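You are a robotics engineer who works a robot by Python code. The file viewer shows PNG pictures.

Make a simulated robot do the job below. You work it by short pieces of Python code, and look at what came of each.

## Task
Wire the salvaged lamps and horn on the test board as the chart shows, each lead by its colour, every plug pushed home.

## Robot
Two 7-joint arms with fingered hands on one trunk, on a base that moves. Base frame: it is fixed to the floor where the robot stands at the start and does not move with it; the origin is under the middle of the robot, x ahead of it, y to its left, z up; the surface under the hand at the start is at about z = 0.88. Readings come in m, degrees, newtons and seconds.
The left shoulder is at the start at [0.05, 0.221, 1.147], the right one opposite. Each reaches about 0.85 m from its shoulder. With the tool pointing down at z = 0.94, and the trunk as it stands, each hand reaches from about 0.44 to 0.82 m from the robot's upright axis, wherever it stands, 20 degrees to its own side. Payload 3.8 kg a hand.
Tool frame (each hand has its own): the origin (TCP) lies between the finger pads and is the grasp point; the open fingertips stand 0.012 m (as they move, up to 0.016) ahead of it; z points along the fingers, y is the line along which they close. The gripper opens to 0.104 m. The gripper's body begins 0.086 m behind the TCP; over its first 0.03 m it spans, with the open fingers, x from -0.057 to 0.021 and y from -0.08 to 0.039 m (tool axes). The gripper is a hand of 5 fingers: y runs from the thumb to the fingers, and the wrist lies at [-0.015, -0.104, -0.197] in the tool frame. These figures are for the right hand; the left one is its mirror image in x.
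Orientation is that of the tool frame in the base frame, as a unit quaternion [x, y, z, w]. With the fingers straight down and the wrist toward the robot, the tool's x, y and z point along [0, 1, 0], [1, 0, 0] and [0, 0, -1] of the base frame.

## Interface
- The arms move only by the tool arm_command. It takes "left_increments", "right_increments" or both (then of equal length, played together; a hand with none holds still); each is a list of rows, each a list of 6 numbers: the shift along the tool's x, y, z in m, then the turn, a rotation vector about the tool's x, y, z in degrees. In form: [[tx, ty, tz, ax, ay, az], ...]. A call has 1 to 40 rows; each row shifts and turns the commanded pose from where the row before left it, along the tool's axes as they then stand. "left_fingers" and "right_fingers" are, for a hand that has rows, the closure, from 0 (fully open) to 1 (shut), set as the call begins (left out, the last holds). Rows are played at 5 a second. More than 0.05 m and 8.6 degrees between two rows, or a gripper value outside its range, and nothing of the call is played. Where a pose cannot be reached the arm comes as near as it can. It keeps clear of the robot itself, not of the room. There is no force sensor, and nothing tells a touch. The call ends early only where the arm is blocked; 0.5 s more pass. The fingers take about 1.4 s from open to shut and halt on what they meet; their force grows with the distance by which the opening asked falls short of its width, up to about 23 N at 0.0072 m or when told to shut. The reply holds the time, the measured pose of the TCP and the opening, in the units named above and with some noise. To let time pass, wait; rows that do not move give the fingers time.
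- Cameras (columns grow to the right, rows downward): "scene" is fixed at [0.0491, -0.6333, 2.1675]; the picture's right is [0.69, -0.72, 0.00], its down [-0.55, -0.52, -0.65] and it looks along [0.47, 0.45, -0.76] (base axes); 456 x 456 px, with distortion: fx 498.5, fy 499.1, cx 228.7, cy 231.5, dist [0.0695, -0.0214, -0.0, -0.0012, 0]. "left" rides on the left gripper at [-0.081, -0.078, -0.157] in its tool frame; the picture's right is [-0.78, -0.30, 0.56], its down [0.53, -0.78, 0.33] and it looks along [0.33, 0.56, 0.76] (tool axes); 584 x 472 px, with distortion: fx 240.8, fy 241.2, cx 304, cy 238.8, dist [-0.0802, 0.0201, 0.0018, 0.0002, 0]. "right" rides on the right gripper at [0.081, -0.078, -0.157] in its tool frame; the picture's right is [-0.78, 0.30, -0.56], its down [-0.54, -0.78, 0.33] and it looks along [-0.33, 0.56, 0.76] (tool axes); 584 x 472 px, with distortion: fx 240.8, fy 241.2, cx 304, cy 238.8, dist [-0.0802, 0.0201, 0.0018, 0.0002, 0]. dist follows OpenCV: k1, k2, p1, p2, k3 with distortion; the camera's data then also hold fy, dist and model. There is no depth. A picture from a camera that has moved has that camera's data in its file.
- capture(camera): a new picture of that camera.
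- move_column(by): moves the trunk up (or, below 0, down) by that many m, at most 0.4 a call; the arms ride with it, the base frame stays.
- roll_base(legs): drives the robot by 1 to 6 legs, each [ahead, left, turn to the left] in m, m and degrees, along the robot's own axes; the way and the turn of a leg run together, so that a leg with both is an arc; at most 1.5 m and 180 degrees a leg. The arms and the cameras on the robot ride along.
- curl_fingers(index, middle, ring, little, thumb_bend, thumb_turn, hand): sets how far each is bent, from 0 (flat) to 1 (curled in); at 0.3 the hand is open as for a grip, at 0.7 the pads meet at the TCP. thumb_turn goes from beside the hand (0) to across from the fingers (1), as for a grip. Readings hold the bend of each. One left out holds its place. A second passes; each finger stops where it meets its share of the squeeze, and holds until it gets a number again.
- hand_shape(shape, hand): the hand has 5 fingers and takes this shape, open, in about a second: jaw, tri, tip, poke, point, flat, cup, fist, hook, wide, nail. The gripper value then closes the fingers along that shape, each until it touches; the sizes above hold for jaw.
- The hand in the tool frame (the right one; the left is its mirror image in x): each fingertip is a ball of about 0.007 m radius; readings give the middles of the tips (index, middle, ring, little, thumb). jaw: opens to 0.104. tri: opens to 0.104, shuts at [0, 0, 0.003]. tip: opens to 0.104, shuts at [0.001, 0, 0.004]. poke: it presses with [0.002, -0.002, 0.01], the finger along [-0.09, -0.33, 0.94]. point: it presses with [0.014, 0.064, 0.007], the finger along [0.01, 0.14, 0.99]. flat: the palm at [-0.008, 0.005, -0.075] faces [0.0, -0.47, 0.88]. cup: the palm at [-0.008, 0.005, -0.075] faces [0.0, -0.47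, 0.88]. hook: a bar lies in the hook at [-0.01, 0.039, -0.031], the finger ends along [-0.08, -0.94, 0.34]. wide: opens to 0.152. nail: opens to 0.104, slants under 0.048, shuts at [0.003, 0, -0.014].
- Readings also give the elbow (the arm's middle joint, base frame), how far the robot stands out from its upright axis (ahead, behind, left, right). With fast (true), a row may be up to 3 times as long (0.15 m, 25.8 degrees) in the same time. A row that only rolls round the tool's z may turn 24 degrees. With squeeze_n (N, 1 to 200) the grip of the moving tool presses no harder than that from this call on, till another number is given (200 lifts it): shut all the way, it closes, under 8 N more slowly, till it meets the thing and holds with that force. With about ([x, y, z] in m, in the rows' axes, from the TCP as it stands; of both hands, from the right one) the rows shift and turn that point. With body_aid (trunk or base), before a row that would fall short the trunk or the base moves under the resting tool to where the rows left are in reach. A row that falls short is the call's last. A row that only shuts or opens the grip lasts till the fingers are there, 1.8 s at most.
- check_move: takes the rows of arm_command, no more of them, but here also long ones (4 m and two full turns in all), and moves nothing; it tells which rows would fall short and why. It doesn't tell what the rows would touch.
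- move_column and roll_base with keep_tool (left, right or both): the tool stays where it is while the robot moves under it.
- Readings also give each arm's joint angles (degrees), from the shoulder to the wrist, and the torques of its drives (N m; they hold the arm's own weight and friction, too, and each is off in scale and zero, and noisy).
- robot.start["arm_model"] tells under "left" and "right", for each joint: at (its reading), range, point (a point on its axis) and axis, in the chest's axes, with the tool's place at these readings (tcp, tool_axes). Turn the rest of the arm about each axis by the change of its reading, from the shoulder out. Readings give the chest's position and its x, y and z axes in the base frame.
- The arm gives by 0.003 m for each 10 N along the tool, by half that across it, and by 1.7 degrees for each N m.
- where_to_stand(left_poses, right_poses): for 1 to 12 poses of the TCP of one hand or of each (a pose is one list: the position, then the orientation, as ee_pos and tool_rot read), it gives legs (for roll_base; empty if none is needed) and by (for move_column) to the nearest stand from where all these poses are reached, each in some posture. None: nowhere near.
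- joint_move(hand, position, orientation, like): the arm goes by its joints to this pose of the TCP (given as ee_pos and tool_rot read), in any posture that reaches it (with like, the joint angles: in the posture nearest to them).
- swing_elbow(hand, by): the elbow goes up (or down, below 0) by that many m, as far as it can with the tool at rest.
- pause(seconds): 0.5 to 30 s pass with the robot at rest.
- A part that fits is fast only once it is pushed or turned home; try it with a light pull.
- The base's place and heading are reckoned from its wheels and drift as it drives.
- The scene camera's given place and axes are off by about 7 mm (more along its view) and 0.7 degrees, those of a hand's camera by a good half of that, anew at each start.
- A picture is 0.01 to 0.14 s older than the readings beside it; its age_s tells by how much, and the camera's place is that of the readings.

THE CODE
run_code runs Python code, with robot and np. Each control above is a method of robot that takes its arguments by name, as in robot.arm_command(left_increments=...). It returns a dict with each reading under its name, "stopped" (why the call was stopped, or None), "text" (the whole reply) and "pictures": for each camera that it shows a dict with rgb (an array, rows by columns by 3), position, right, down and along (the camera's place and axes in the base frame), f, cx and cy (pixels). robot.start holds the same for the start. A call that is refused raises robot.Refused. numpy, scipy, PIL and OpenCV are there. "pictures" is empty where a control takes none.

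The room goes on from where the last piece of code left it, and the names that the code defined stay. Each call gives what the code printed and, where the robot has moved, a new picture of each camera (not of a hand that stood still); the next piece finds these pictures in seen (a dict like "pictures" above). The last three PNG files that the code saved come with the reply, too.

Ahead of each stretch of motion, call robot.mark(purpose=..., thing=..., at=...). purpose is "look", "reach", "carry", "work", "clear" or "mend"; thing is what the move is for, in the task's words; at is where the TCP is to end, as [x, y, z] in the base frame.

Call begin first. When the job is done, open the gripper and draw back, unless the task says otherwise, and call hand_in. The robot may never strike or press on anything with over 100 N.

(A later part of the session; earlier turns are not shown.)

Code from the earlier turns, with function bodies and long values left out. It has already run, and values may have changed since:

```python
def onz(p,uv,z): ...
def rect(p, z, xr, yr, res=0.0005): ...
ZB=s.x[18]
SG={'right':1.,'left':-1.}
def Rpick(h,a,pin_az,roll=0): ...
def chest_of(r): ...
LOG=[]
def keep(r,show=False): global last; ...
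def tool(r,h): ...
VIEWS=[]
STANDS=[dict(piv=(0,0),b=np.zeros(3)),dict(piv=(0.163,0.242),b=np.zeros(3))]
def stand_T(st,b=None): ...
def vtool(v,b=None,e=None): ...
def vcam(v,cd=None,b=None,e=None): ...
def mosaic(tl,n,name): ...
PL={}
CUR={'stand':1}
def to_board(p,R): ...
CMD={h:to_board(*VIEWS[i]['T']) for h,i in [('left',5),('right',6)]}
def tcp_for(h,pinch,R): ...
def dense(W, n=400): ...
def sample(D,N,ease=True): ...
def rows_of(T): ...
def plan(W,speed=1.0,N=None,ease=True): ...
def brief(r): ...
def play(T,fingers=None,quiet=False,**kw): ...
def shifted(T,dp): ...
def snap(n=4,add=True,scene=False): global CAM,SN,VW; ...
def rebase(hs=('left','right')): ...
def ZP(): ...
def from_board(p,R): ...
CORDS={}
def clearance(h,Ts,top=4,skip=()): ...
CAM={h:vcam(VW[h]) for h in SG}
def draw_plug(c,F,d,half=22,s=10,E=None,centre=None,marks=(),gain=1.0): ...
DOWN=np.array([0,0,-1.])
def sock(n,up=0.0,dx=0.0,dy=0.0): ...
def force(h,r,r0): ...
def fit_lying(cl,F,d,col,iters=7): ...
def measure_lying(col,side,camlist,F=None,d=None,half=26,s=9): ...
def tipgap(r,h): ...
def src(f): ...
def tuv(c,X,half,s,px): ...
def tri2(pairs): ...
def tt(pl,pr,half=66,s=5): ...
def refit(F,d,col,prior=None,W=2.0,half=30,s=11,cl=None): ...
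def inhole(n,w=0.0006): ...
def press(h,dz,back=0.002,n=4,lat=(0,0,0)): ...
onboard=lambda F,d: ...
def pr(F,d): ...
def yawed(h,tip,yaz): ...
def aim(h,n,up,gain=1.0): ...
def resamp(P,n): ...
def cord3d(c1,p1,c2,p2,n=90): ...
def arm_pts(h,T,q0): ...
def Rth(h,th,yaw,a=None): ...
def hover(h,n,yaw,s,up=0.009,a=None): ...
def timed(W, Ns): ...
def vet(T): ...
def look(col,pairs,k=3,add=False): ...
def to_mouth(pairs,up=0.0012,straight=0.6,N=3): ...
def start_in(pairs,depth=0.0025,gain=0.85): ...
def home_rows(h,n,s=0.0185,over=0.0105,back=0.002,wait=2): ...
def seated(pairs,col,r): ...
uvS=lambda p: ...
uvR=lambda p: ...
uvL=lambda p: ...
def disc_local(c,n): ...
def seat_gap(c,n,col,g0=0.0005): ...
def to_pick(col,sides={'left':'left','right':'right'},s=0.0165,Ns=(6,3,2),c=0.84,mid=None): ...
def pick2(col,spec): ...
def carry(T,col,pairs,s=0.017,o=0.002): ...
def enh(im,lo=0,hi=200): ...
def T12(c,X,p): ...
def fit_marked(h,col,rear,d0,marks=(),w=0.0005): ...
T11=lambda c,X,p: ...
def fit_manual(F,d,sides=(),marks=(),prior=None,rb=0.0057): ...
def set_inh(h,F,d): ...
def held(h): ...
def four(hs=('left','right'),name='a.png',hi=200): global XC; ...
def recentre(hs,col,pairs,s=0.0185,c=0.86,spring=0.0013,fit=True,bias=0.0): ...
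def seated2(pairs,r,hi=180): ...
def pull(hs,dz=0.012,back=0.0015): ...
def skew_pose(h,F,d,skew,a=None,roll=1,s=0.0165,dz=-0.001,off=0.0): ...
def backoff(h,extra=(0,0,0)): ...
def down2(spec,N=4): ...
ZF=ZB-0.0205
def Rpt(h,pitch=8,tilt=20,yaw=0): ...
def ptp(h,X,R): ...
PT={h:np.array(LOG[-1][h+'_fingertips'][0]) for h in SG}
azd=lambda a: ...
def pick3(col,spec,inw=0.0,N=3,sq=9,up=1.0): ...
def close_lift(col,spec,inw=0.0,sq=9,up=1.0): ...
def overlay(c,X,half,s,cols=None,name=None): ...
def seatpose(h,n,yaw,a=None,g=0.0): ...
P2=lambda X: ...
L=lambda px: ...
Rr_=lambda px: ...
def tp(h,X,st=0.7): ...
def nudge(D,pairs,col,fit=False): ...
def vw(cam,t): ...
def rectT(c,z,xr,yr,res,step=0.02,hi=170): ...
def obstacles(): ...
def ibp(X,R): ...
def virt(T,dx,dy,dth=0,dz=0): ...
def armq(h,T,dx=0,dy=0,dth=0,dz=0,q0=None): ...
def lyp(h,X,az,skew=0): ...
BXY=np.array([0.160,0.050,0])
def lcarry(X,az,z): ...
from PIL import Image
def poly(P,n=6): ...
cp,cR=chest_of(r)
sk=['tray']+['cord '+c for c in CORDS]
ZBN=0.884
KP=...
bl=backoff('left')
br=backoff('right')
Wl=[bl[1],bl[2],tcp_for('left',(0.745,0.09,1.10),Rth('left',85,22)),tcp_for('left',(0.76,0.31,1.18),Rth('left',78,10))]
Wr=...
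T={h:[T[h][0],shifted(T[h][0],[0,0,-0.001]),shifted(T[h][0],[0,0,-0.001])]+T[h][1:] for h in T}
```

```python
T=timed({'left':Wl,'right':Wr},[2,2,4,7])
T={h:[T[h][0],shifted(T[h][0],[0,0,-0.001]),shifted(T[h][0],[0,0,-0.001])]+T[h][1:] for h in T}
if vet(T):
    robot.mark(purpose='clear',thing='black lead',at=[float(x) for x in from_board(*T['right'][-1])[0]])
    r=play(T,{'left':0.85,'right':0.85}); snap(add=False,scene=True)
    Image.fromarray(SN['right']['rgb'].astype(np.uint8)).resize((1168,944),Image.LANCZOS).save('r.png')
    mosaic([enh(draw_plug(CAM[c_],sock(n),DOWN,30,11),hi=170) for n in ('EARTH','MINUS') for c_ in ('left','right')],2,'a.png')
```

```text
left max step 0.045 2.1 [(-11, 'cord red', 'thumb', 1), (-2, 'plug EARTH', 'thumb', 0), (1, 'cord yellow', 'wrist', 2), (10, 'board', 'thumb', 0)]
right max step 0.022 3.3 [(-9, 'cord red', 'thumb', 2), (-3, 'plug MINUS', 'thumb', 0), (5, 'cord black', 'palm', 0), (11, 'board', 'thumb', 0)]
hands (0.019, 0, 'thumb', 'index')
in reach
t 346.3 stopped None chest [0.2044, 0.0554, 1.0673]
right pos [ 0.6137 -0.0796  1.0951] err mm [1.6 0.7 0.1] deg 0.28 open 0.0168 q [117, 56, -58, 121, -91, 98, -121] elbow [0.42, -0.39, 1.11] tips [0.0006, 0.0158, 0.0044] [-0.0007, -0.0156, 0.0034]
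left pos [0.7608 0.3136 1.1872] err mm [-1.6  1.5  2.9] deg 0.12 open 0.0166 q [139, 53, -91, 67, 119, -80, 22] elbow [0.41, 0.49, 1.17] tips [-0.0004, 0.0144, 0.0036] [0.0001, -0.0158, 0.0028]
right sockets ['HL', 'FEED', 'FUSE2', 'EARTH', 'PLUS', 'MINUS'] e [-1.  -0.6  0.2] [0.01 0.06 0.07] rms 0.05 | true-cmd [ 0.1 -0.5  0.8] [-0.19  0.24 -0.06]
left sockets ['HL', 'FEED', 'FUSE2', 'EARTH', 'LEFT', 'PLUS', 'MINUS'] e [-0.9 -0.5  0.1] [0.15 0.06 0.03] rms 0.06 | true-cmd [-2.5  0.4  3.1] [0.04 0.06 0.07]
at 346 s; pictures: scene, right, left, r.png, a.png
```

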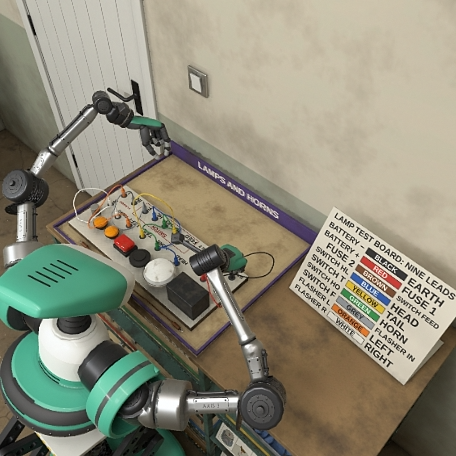

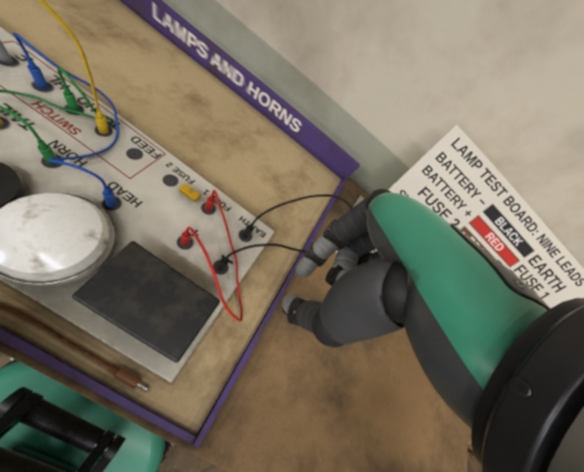

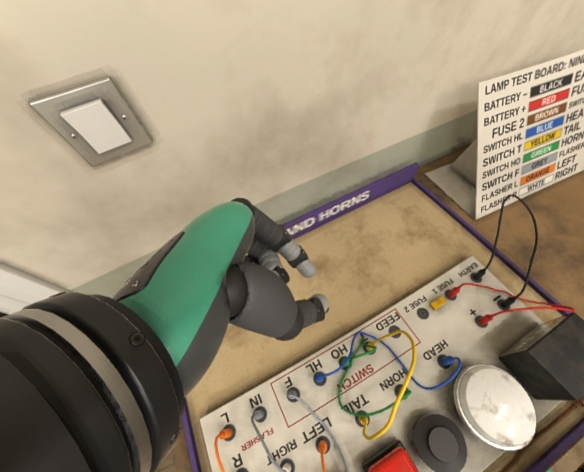

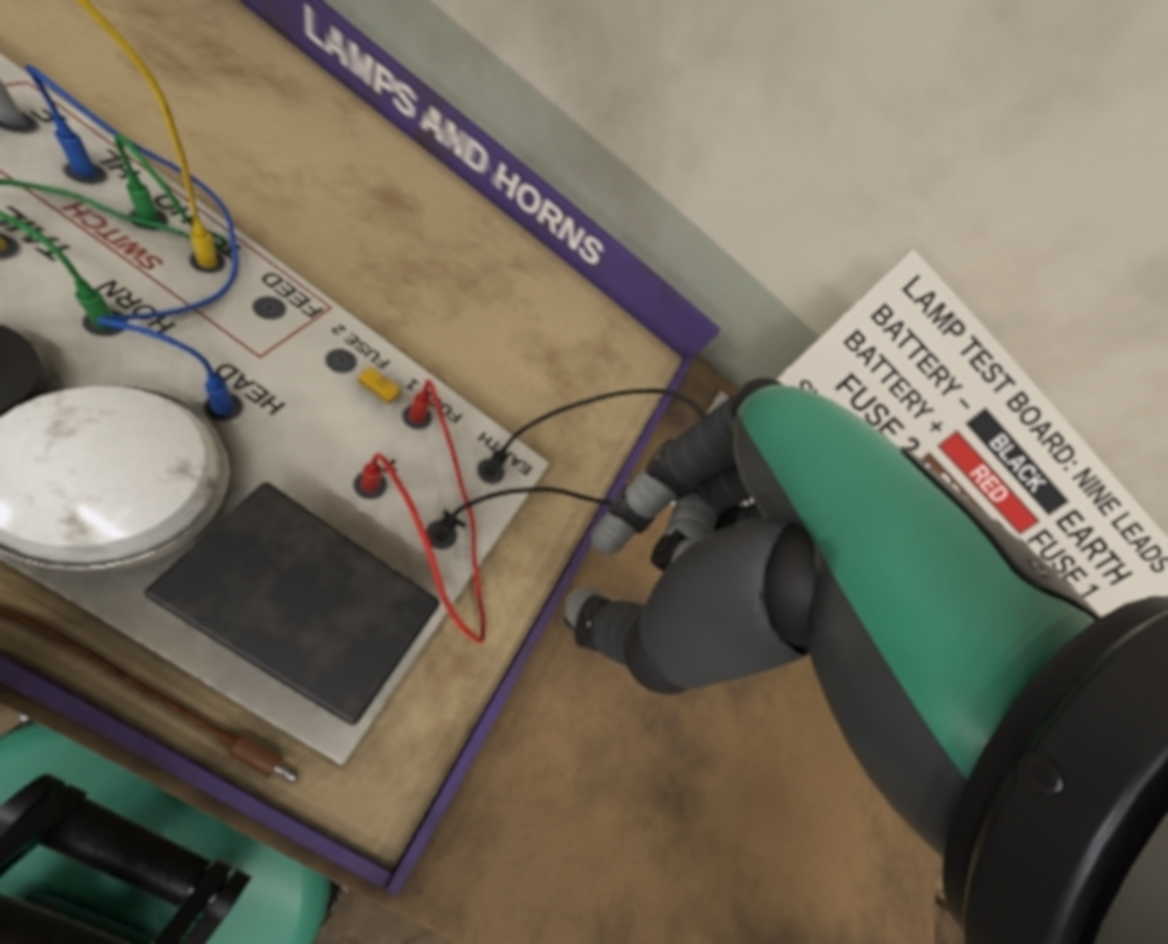

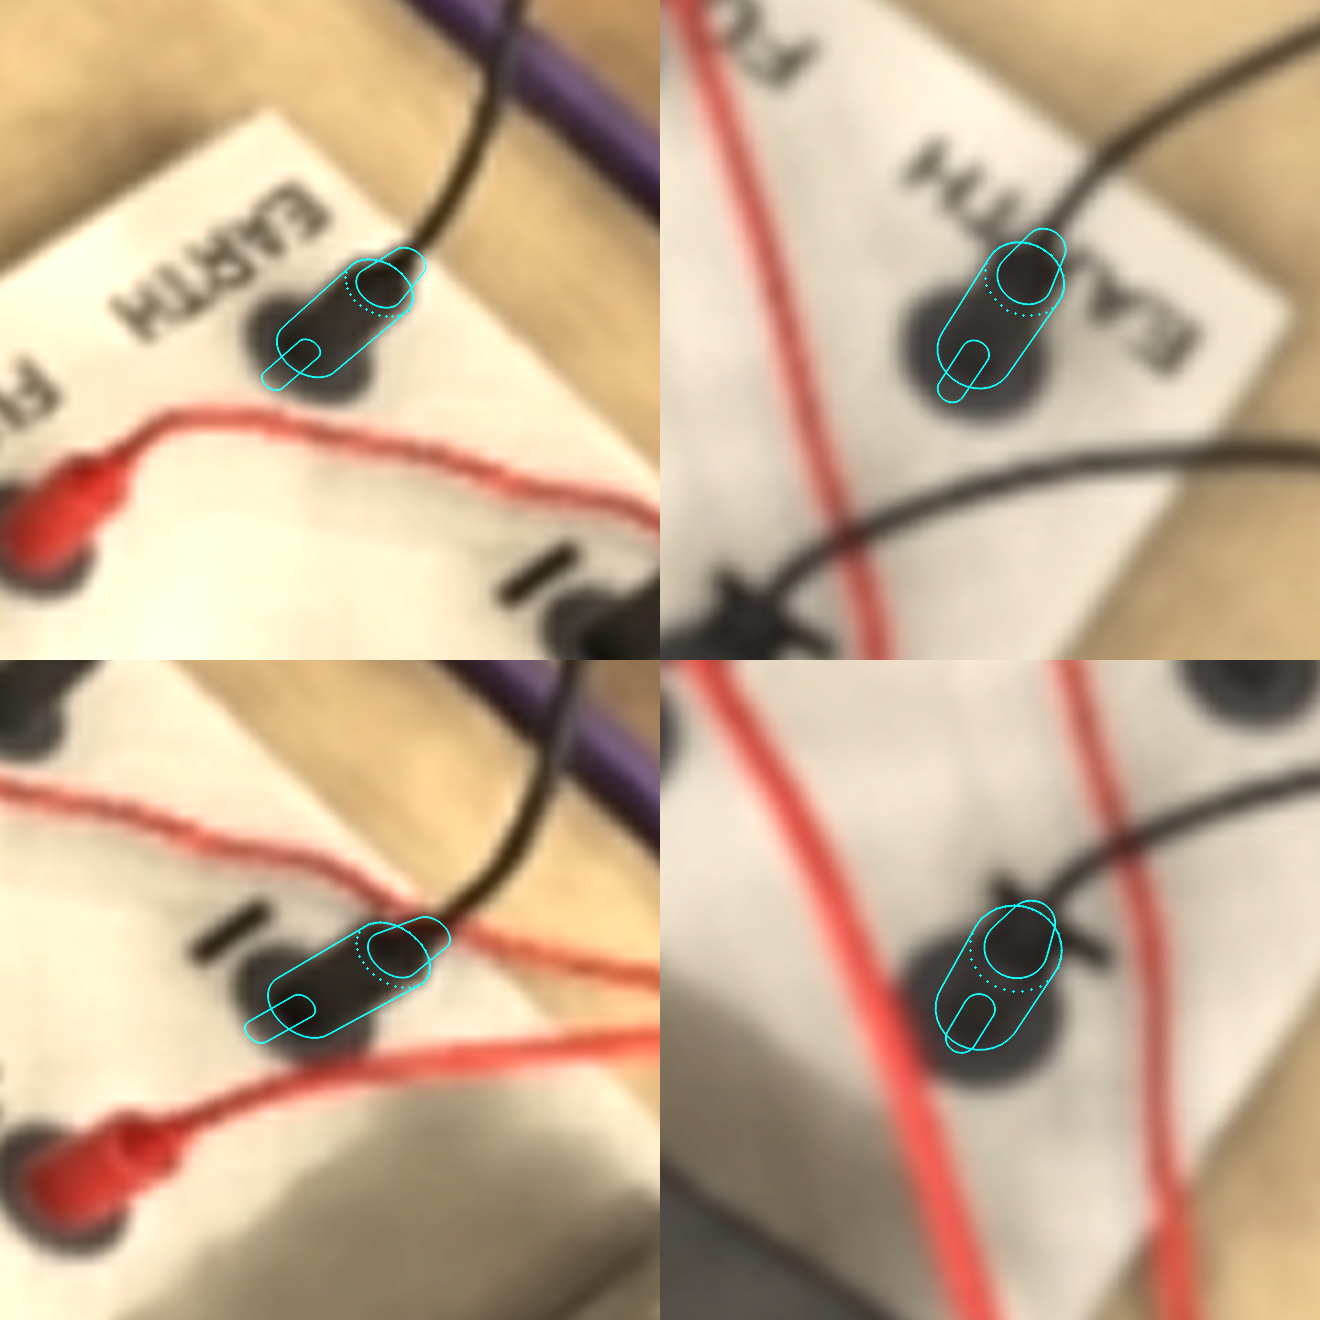

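```python
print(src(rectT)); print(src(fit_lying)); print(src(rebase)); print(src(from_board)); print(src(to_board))
snap(n=8,add=False,scene=True)
print(PL['brown','R'] if ('brown','R') in PL else PL.keys())
```

```text
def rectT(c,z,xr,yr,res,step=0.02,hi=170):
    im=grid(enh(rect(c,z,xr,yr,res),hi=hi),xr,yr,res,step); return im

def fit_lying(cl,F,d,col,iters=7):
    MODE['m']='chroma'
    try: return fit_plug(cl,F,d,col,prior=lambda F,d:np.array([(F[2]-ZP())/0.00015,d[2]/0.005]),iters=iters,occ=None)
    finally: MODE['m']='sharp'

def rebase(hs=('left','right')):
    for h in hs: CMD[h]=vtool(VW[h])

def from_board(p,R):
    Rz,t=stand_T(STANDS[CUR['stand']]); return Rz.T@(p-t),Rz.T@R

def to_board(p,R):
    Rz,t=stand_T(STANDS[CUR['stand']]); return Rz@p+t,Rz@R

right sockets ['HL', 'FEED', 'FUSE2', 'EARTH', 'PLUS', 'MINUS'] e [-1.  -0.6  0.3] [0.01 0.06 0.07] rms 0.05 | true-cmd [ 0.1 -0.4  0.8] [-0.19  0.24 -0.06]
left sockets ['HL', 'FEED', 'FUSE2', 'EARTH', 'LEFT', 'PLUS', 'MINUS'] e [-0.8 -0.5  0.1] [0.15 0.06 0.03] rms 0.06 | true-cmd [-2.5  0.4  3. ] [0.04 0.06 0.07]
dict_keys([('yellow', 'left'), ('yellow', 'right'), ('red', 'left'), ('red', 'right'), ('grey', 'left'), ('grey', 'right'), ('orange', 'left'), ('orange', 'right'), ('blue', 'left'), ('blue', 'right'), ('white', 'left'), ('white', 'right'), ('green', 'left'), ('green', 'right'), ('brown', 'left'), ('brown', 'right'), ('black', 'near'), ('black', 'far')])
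at 346 s; pictures: none, as the robot has not moved
```

```python
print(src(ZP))
tl=measure_lying('brown','right',[CAM['right']])
a=rectT(CAM['right'],ZF+0.003,(0.44,0.54),(-0.14,0.14),0.00022,0.01,150)
b=rectT(CAM['right'],ZF+0.010,(0.44,0.54),(-0.14,0.14),0.00022,0.01,150)
print(a.shape); Image.fromarray(np.vstack([a,b]) if a.shape[1]>a.shape[0] else np.hstack([a,b])).save('a.png'); Image.fromarray(enh(tl[0],hi=150)).save('b.png')
```

```text
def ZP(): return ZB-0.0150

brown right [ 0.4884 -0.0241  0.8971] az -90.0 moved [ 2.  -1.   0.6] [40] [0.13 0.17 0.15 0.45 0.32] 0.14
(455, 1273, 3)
at 346 s; pictures: a.png, b.png
```

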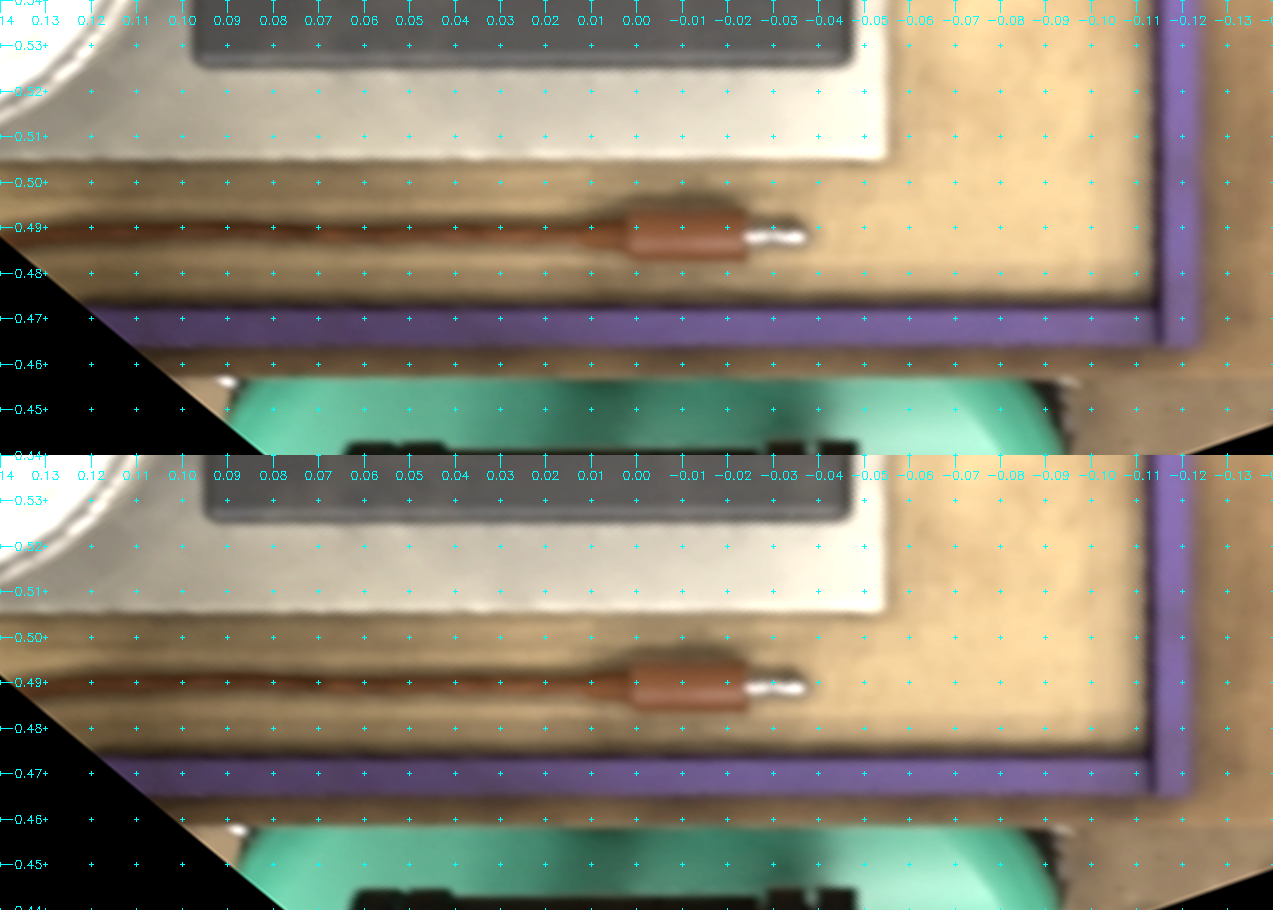

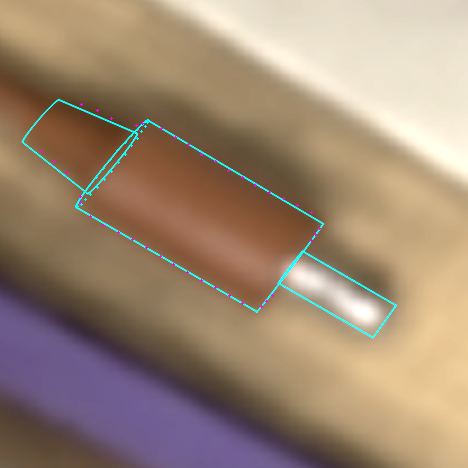

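```python
v=[x for x in VIEWS if x['cam']=='left'][-1]; c=vcam(v); print(np.round(c['position'],2))
for uv in ((483,80),(584,125),(530,65)):
    print(uv,[onz(c,uv,z).round(2).tolist() for z in (0.95,0.85,0.7)])
Image.fromarray(c['rgb'].astype(np.uint8)).crop((400,0,584,240)).resize((736,960),Image.LANCZOS).save('a.png')
```

```text
[0.67 0.07 1.14]
(483, 80) [[0.82, -0.88, 0.95], [0.9, -1.38, 0.85], [1.02, -2.13, 0.7]]
(584, 125) [[0.55, -0.82, 0.95], [0.49, -1.29, 0.85], [0.39, -2.0, 0.7]]
(530, 65) [[0.77, -1.37, 0.95], [0.83, -2.13, 0.85], [0.91, -3.27, 0.7]]
at 346 s; pictures: a.png
```

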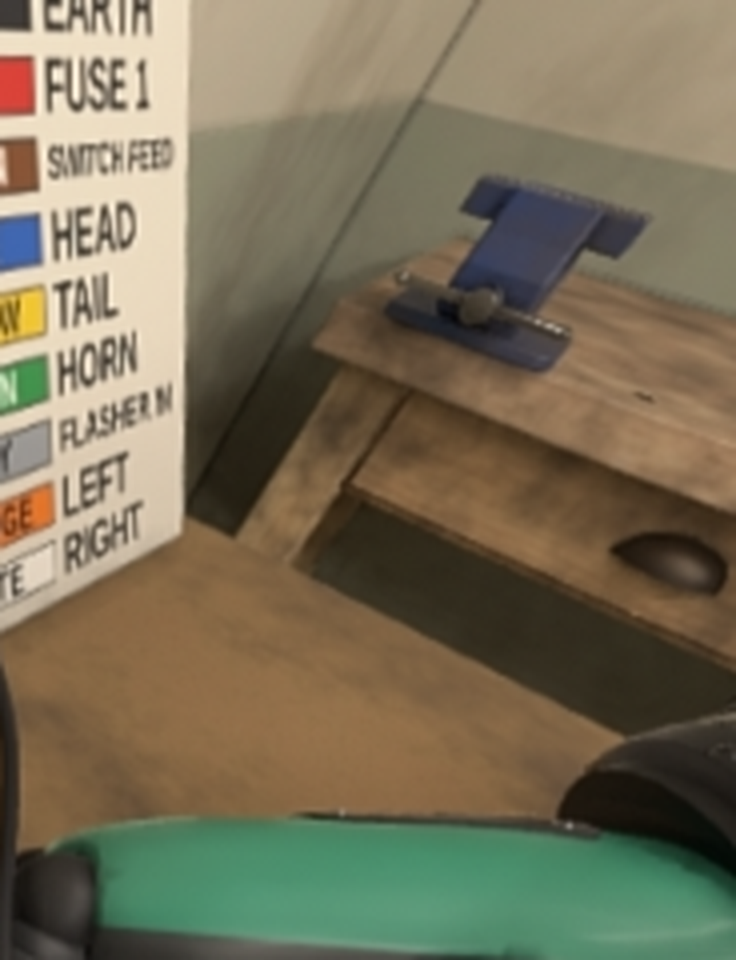

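```python
def after_roll(r):
    global BXY,cp,cR
    xy=np.array(r['robot x, y, heading'][:2],float)
    STANDS.append({'piv':xy,'b':STANDS[CUR['stand']]['b'].copy()}); CUR['stand']=len(STANDS)-1
    for h in SG: CMD[h]=to_board(*tool(r,h))
    BXY=np.array([xy[0],xy[1],0]); cp,cR=chest_of(r); print(r['robot x, y, heading'],r['stopped'],cp.round(3))
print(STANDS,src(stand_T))
robot.mark(purpose='reach',thing='brown lead in the front trough',at=[0.40,-0.33,1.09])
r=keep(robot.roll_base(legs=[[-0.21,-0.25,0]])); after_roll(r); brief(r); snap(scene=True)
```

```text
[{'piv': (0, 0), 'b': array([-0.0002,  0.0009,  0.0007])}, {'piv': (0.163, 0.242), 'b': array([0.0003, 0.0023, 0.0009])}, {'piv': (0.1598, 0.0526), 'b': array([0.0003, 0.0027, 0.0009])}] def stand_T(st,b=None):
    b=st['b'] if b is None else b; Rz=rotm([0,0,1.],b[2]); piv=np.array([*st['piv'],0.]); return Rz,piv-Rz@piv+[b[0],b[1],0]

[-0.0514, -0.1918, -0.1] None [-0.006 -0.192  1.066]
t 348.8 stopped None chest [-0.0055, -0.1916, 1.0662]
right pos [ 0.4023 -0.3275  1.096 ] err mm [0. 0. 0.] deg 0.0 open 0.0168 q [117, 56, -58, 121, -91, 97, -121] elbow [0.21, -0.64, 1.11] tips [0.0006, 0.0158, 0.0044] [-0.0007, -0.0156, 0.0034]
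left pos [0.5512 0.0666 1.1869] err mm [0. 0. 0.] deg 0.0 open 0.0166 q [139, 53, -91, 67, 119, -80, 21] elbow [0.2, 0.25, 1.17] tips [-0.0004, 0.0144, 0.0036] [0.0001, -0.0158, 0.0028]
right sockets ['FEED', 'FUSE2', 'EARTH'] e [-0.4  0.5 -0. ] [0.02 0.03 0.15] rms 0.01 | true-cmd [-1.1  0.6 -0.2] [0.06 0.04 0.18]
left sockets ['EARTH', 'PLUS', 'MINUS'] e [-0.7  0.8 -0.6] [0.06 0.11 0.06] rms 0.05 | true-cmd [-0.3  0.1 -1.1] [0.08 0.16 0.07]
at 349 s; pictures: scene, right, left
```

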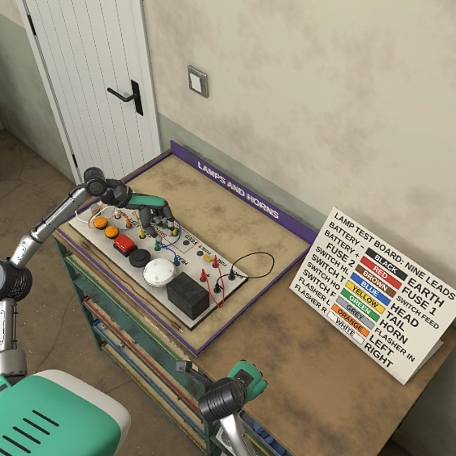

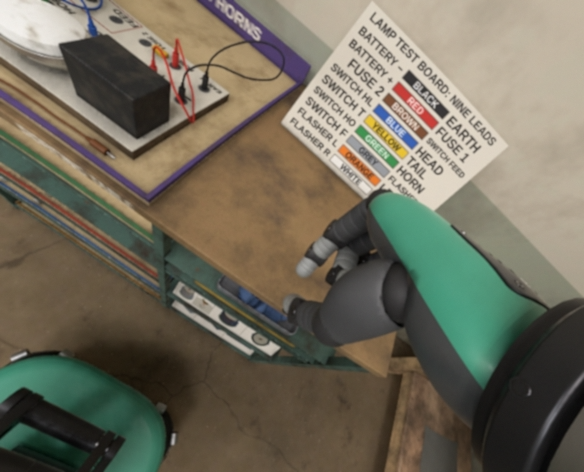

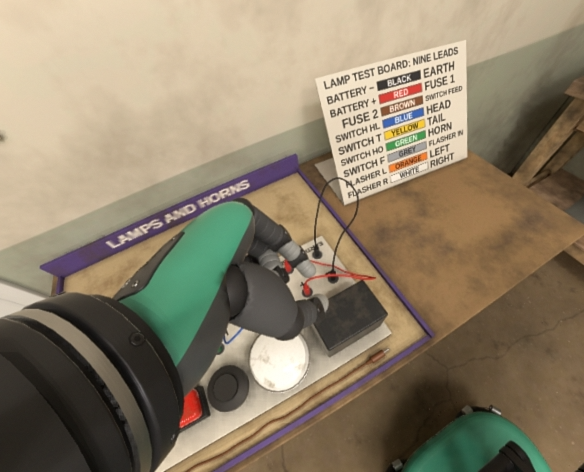

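```python
snap(n=10,add=False,scene=True)
from scipy.ndimage import gaussian_filter
def sweep(cA,cB,xr,yr,zs):
    out=[]
    for z in zs:
        A=rect(cA,z,xr,yr,0.001).astype(float).mean(2); B=rect(cB,z,xr,yr,0.001).astype(float).mean(2)
        A=gaussian_filter(A,2)-gaussian_filter(A,12); B=gaussian_filter(B,2)-gaussian_filter(B,12); A=A[12:-12,12:-12]; B=B[12:-12,12:-12]
        out.append((A*B).sum()/np.sqrt((A*A).sum()*(B*B).sum()))
    i=int(np.argmax(out)); return round(float(zs[i]),4),round(out[i],2)
zs=np.arange(0.872,0.90,0.0005)
print('bench',sweep(CAM['left'],CAM['right'],(0.48,0.70),(-0.33,-0.14),zs),sweep(CAM['left'],CAM['scene'],(0.55,0.75),(-0.40,-0.16),zs))
print('tray',sweep(CAM['left'],CAM['right'],(0.84,0.98),(-0.02,0.16),zs),sweep(CAM['left'],CAM['right'],(0.475,0.58),(-0.112,-0.06),zs))
Image.fromarray(np.vstack([rectT(CAM[c_],0.884,(0.43,0.85),(-0.68,-0.08),0.0007,0.05,190) for c_ in ('left','right')])).save('a.png')
robot.mark(purpose='reach',thing='brown lead in the front trough',at=[0.481,0.04,0.92])
r=keep(robot.hand_shape(shape='point',hand='right')); print(r['right_fingertips'])
```

```text
right sockets ['FEED', 'FUSE2', 'EARTH'] e [-0.5  0.4  0. ] [0.02 0.03 0.15] rms 0.01 | true-cmd [-1.1  0.5 -0.2] [0.06 0.03 0.19]
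left sockets ['EARTH', 'PLUS', 'MINUS'] e [-0.7  0.8 -0.6] [0.06 0.11 0.06] rms 0.05 | true-cmd [-0.3  0.1 -1.1] [0.08 0.16 0.07]
bench (0.8795, np.float64(0.98)) (0.8795, np.float64(0.96))
tray (0.9, np.float64(0.27)) (0.9, np.float64(0.67))
[[0.0141, 0.066, -0.0006], [-0.0094, -0.0076, -0.0547], [-0.0249, -0.0101, -0.06], [-0.0379, -0.0108, -0.0611], [0.0175, 0.0327, -0.0269]]
at 350 s; pictures: scene, right, a.png
```

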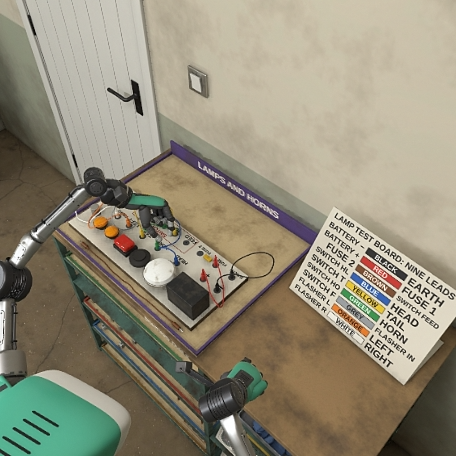

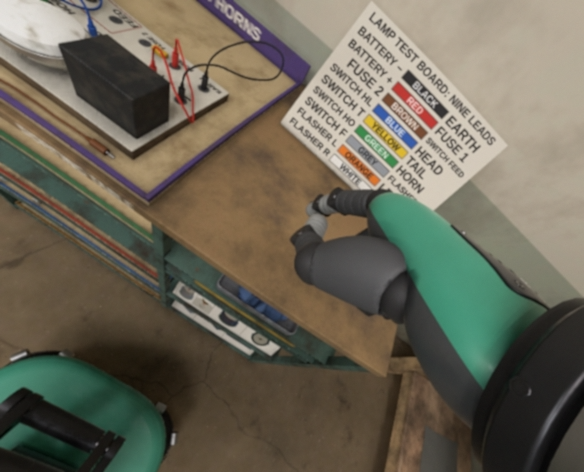

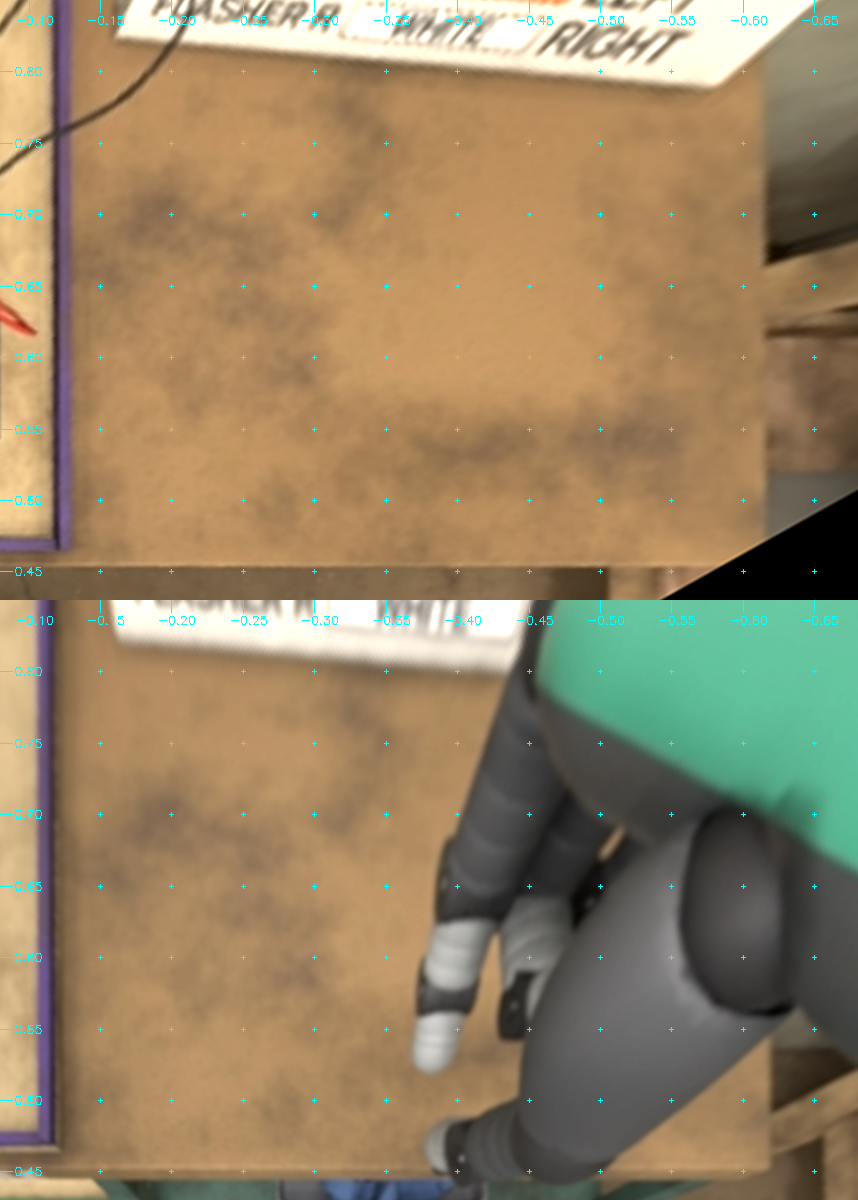

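```python
ZBN=0.8796
PT['right']=np.array([0.0141,0.066,-0.0006]); RP=Rpt('right',8,0,5)
print('finger dir',(RP@[0.01,0.14,0.99]).round(2),'thumb rel',(RP@(np.array([0.0175,0.0327,-0.0269])-PT['right'])).round(3))
G=ptp('right',(0.481,0.038,ZF+0.007+0.026),RP)
T=plan({'right':[ptp('right',(0.475,-0.06,1.02),RP),shifted(G,[0,-0.01,0.025]),G]})
r=robot.check_move(right_increments=rows_of(T['right'])); print(r['text'][:300],len(T['right']))
if 'every row is in reach' in r['text']:
    r=play(T); snap(n=6,scene=True); print(r['right_fingertips'])
    p,R=vtool(VW['right']); X=p+R@np.array(r['right_fingertips'][0]); print('ball',X.round(4))
    tl=measure_lying('brown','right',[CAM['right']])
    mosaic([enh(draw_plug(CAM[c_],*PL['brown','right'],hf,s_,centre=np.array([0.485,0.015,ZF+0.01]),marks=[X,[X[0],X[1],ZF+0.007],[0.4735,0.038,ZF+0.01],[0.5065,0.038,ZB]]),hi=170) for c_,hf,s_ in (('right',60,6),('left',36,10))],2,'a.png')
```

```text
finger dir [ 0.27  0.03 -0.96] thumb rel [-0.037  0.     0.021]
every row is in reach
right fingertips at the last pose, as now bent (base frame): [[0.48, 0.035, 0.925], [0.402, 0.005, 0.968], [0.4, -0.011, 0.973], [0.4, -0.023, 0.974], [0.443, 0.036, 0.946]] 14
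t 353.5 stopped None chest [-0.0061, -0.1915, 1.0652]
right pos [0.4151 0.0189 0.9151] err mm [-2.1  0.6  0.3] deg 0.22 open 0.0001 q [116, -9, -92, 91, -124, 90, -84] elbow [0.31, -0.34, 1.11] tips [0.0142, 0.0633, -0.0005] [0.0168, 0.0314, -0.0271]
left pos [0.5519 0.065  1.1872] err mm [ 0.7 -1.6  0.3] deg 0.08 open 0.0166 q [139, 53, -91, 67, 119, -80, 21] elbow [0.2, 0.25, 1.17] tips [-0.0004, 0.0144, 0.0036] [0.0001, -0.0158, 0.0028]
right sockets [] e [0. 0. 0.] [0. 0. 0.] rms None | true-cmd [-1.3 -0.   0.1] [-0.07 -0.22  0.05]
left sockets ['EARTH', 'PLUS', 'MINUS'] e [-1.3  1.4 -0.2] [0.09 0.09 0.1 ] rms 0.05 | true-cmd [-1.4 -1.   0.4] [0.12 0.07 0.04]
[[0.0142, 0.0633, -0.0005], [-0.0095, -0.0064, -0.0574], [-0.025, -0.0091, -0.0631], [-0.0378, -0.0099, -0.0674], [0.0168, 0.0314, -0.0271]]
ball [0.477  0.0379 0.9244]
brown right [ 0.4886 -0.028   0.8971] az -91.8 moved [ 0.2 -3.9  0. ] [15] [0.98 1.19 0.15 2.78 0.89] 0.27
at 354 s; pictures: scene, right, a.png
```

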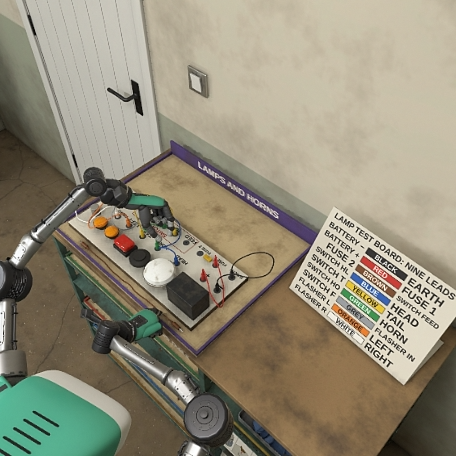

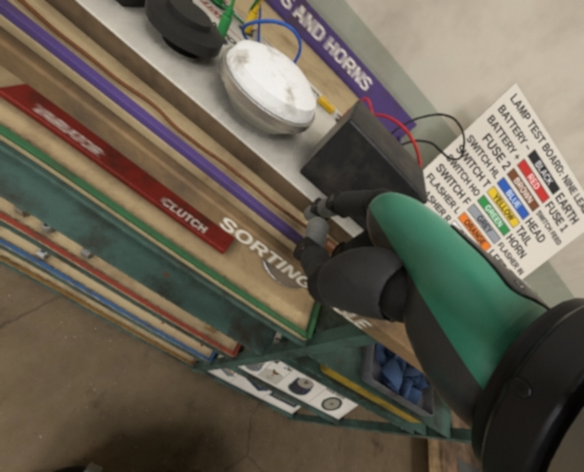

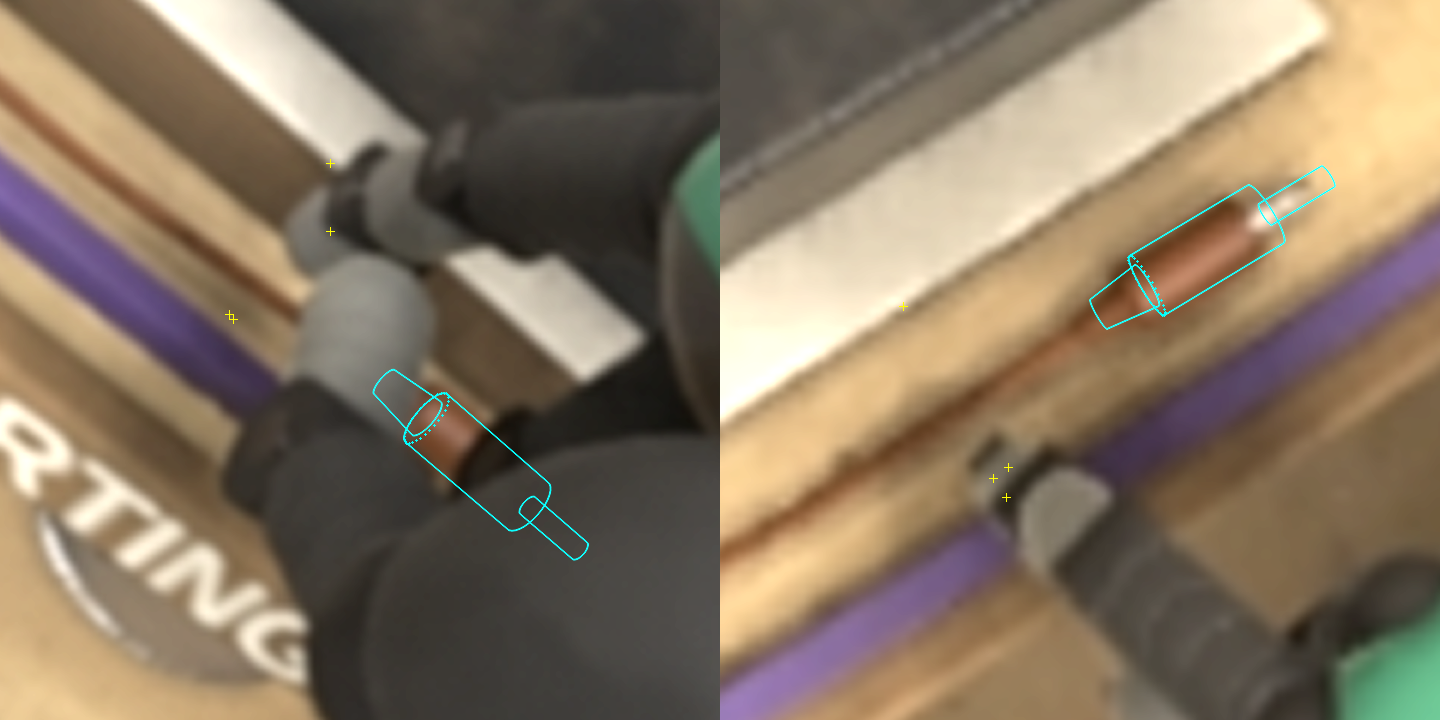

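```python
PL['brown','right']=(np.array([0.4884,-0.0241,0.8971]),azd(-90))
PT['right']=np.array([0.0142,0.0633,-0.0005]); rebase(['right']); RP=CMD['right'][1]
def B(x,y,z): return ptp('right',(x,y,ZF+z),RP)
robot.mark(purpose='work',thing='slide the brown plug to the open corner',at=[float(x) for x in from_board(*B(0.490,-0.05,0.0075))[0]])
r0=LOG[-1]
T={'right':[CMD['right'],B(0.4805,0.038,0.026),B(0.4808,0.038,0.016),B(0.4808,0.037,0.0085),B(0.4825,0.034,0.0072),B(0.487,0.025,0.0072),B(0.4895,0.016,0.0072),B(0.490,0.007,0.0072)]}
r=play(T,quiet=True); snap(n=6,add=False)
def ballnow():
    p,R=vtool(VW['right']); return p+R@np.array(LOG[-1]['right_fingertips'][0])
X=ballnow(); print('ball',X.round(4),'force',force('right',r,r0)[0],r['right_fingertips'][0])
tl=measure_lying('brown','right',[CAM['left']],F=(0.495,-0.025,0.8971))
mosaic([enh(draw_plug(CAM[c_],*PL['brown','right'],hf,s_,centre=np.array([0.49,-0.005,ZF+0.01]),marks=[X]),hi=170) for c_,hf,s_ in (('right',60,6),('left',36,10))],2,'a.png')
```

```text
right sockets [] e [0. 0. 0.] [0. 0. 0.] rms None | true-cmd [-0.1 -0.3 -0.7] [ 0.05  0.07 -0.03]
left sockets ['EARTH', 'PLUS'] e [-1.2  1.1 -0.2] [0.08 0.09 0.08] rms 0.05 | true-cmd [-1.  -1.1 -0.1] [0.15 0.13 0.04]
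ball [0.4891 0.0061 0.8973] force [-2.3 -0.3  2.2] [0.0137, 0.0623, 0.0001]
brown right [ 0.496  -0.031   0.8971] az -90.3 moved [ 7.6 -6.9 -0. ] [40] [0.21 0.31 0.15 0.77 0.36] 0.15
at 355 s; pictures: scene, right, a.png
```

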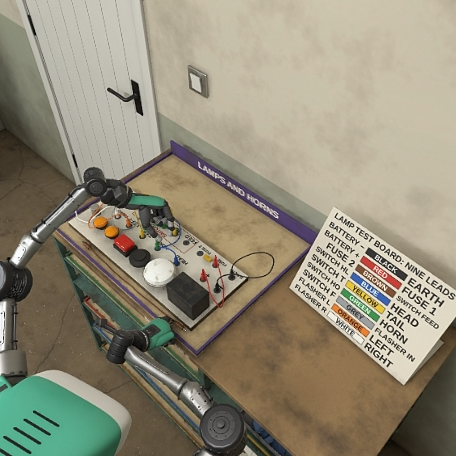

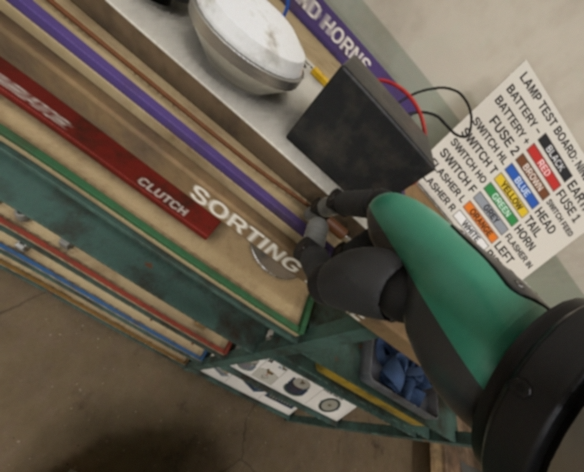

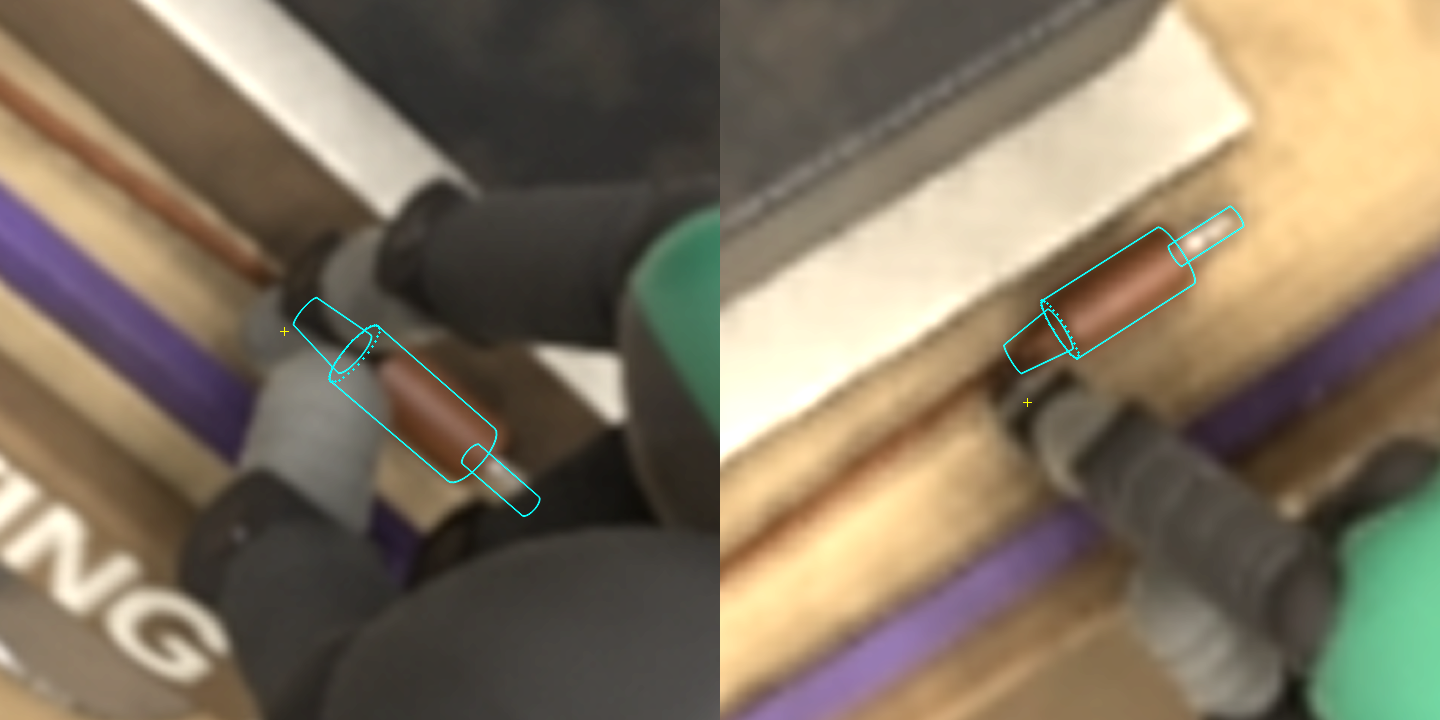

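```python
T={'right':[CMD['right']]+[B(x,y,0.0078) for x,y in ((0.491,0.002),(0.492,-0.007),(0.4925,-0.018),(0.4925,-0.029),(0.4925,-0.039),(0.4925,-0.047),(0.4925,-0.051))]}
r=play(T,quiet=True); snap(n=6,add=False)
X=ballnow(); print('ball',X.round(4),'force',force('right',r,r0)[0],r['right_fingertips'][0])
tl=measure_lying('brown','right',[CAM['left']],F=(0.499,-0.085,0.8971))
mosaic([enh(draw_plug(CAM[c_],*PL['brown','right'],hf,s_,centre=np.array([0.495,-0.065,ZF+0.01]),marks=[X]),hi=190) for c_,hf,s_ in (('right',60,6),('left',36,10))],2,'a.png')
```

```text
right sockets [] e [0. 0. 0.] [0. 0. 0.] rms None | true-cmd [ 0.5  0.5 -1.5] [ 0.05  0.06 -0.05]
left sockets ['EARTH', 'PLUS', 'MINUS'] e [-1.2  1.2 -0.1] [0.08 0.09 0.11] rms 0.05 | true-cmd [-1.  -1.2 -0. ] [0.15 0.12 0.03]
ball [ 0.4922 -0.0511  0.8971] force [-1.7  0.6  1.3] [0.0137, 0.0623, 0.0001]
brown right [ 0.5016 -0.089   0.8971] az -86.3 moved [  5.6 -58.   -0. ] [40] [0.22 0.34 0.15 0.81 0.38] 0.15
at 358 s; pictures: scene, right, a.png
```

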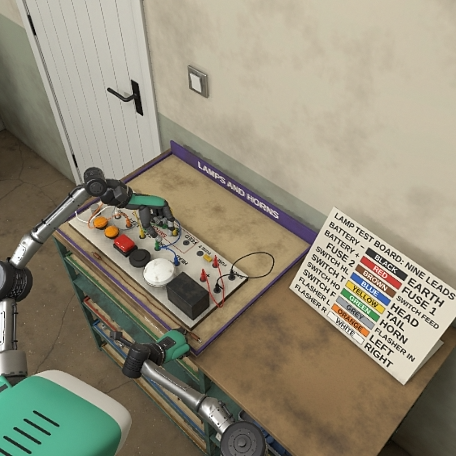

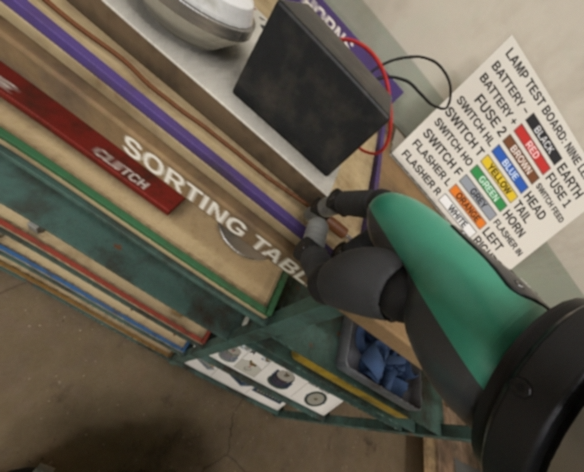

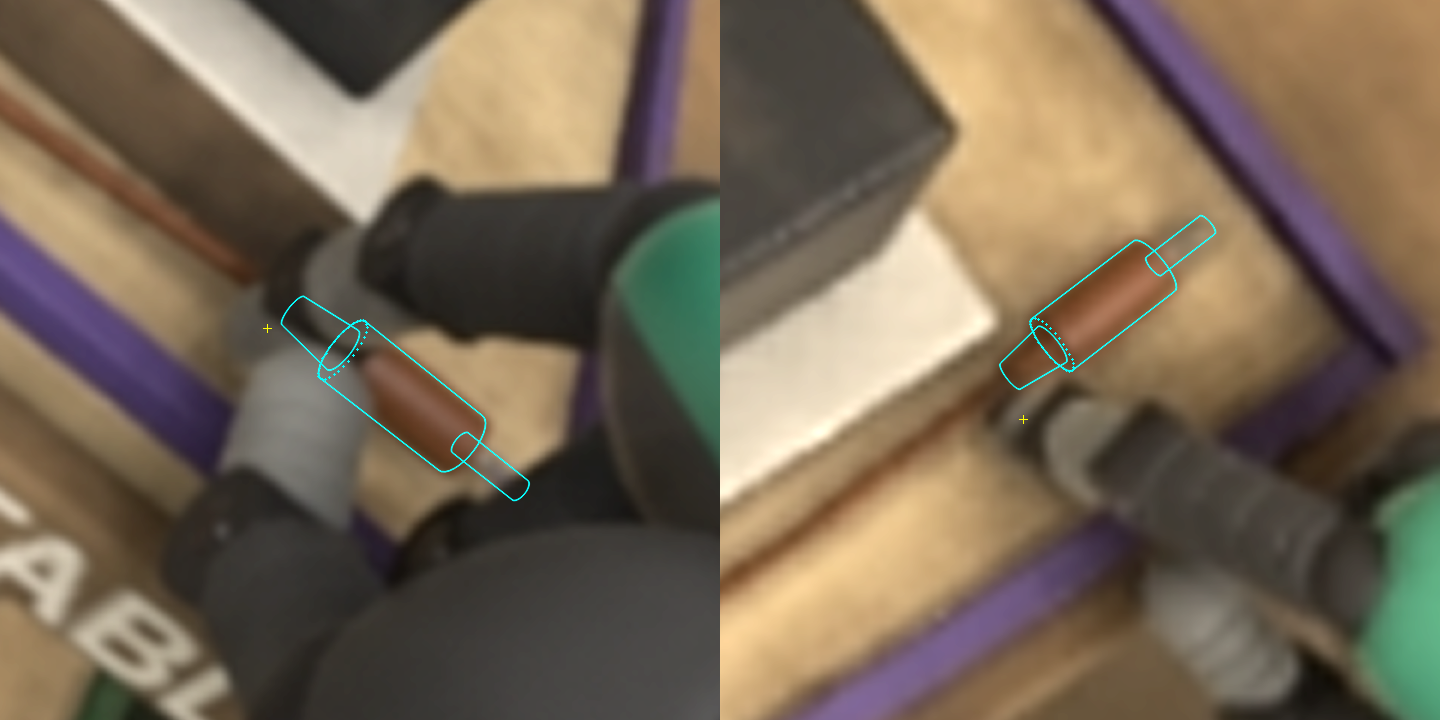

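```python
F,d=PL['brown','right']
G=skew_pose('right',F,d,0,a=98,s=0.0125,dz=0.0)
print(clearance('right',G,5,['tray']))
Mid=shifted((G[0],G[1]),[-0.05,-0.012,0.065])
T=plan({'right':[B(0.4895,-0.051,0.012),B(0.488,-0.056,0.035),Mid]})
r=robot.check_move(right_increments=rows_of(T['right'])+rows_of([Mid,G])); print(r['text'][:200],len(T['right']))
if 'every row is in reach' in r['text']:
    robot.mark(purpose='reach',thing='brown plug in the corner',at=[float(x) for x in from_board(*G)[0]])
    r=play(T,quiet=True); r=keep(robot.hand_shape(shape='tip',hand='right'))
    Hv=shifted(G,[0,0,0.028])
    T={'right':[Mid,Mid]+sample(dense([Mid,shifted(G,[-0.012,-0.004,0.05]),Hv]),8)[1:]+[Hv]}
    r=play(T,{'right':0.86}); snap(n=6,add=False)
    tl=measure_lying('brown','right',[CAM['right'],CAM['left']]); mosaic([enh(t,hi=190) for t in tl],2,'a.png'); print(tipgap(r,'right'))
```

```text
[(7, 'rimF', 'thumb'), (17, 'board', 'index'), (22, 'battery', 'palm'), (23, 'rimR', 'ring'), (50, 'cord red', 'index')]
every row is in reach
right fingertips at the last pose, as now bent (base frame): [[0.564, -0.062, 0.904], [0.496, -0.099, 0.956], [0.495, -0.114, 0.96], [0.495, -0.127, 0.962], [0.532, -0.065, 0.931 4
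t 363.5 stopped None chest [-0.0057, -0.1916, 1.065]
right pos [ 0.5025 -0.0771  0.9315] err mm [-0.3 -0.1  1.2] deg 0.33 open 0.0164 q [110, 13, -86, 94, -120, 81, -98] elbow [0.32, -0.45, 1.09] tips [0.0012, 0.0138, 0.0049] [0.0002, -0.0146, 0.0038]
left pos [0.5523 0.065  1.1868] err mm [ 1.1 -1.6 -0.1] deg 0.23 open 0.0166 q [139, 53, -91, 67, 119, -80, 21] elbow [0.2, 0.24, 1.17] tips [-0.0004, 0.0144, 0.0036] [0.0001, -0.0158, 0.0028]
right sockets ['FEED'] e [-0.8  1.  -0.2] [-0.01  0.02  0.18] rms 0.01 | true-cmd [-0.7  0.7  0.3] [ 0.    0.15 -0.06]
left sockets ['EARTH', 'PLUS', 'MINUS'] e [-1.1  1.1 -0. ] [0.07 0.07 0.09] rms 0.05 | true-cmd [-0.9 -1.3  0.1] [0.18 0.15 0.04]
brown right [ 0.5019 -0.0893  0.897 ] az -86.7 moved [ 0.2 -0.3 -0.1] [24, 40] [0.23 0.28 0.17 0.66 0.32] 0.35
28.4
at 364 s; pictures: scene, right, a.png
```

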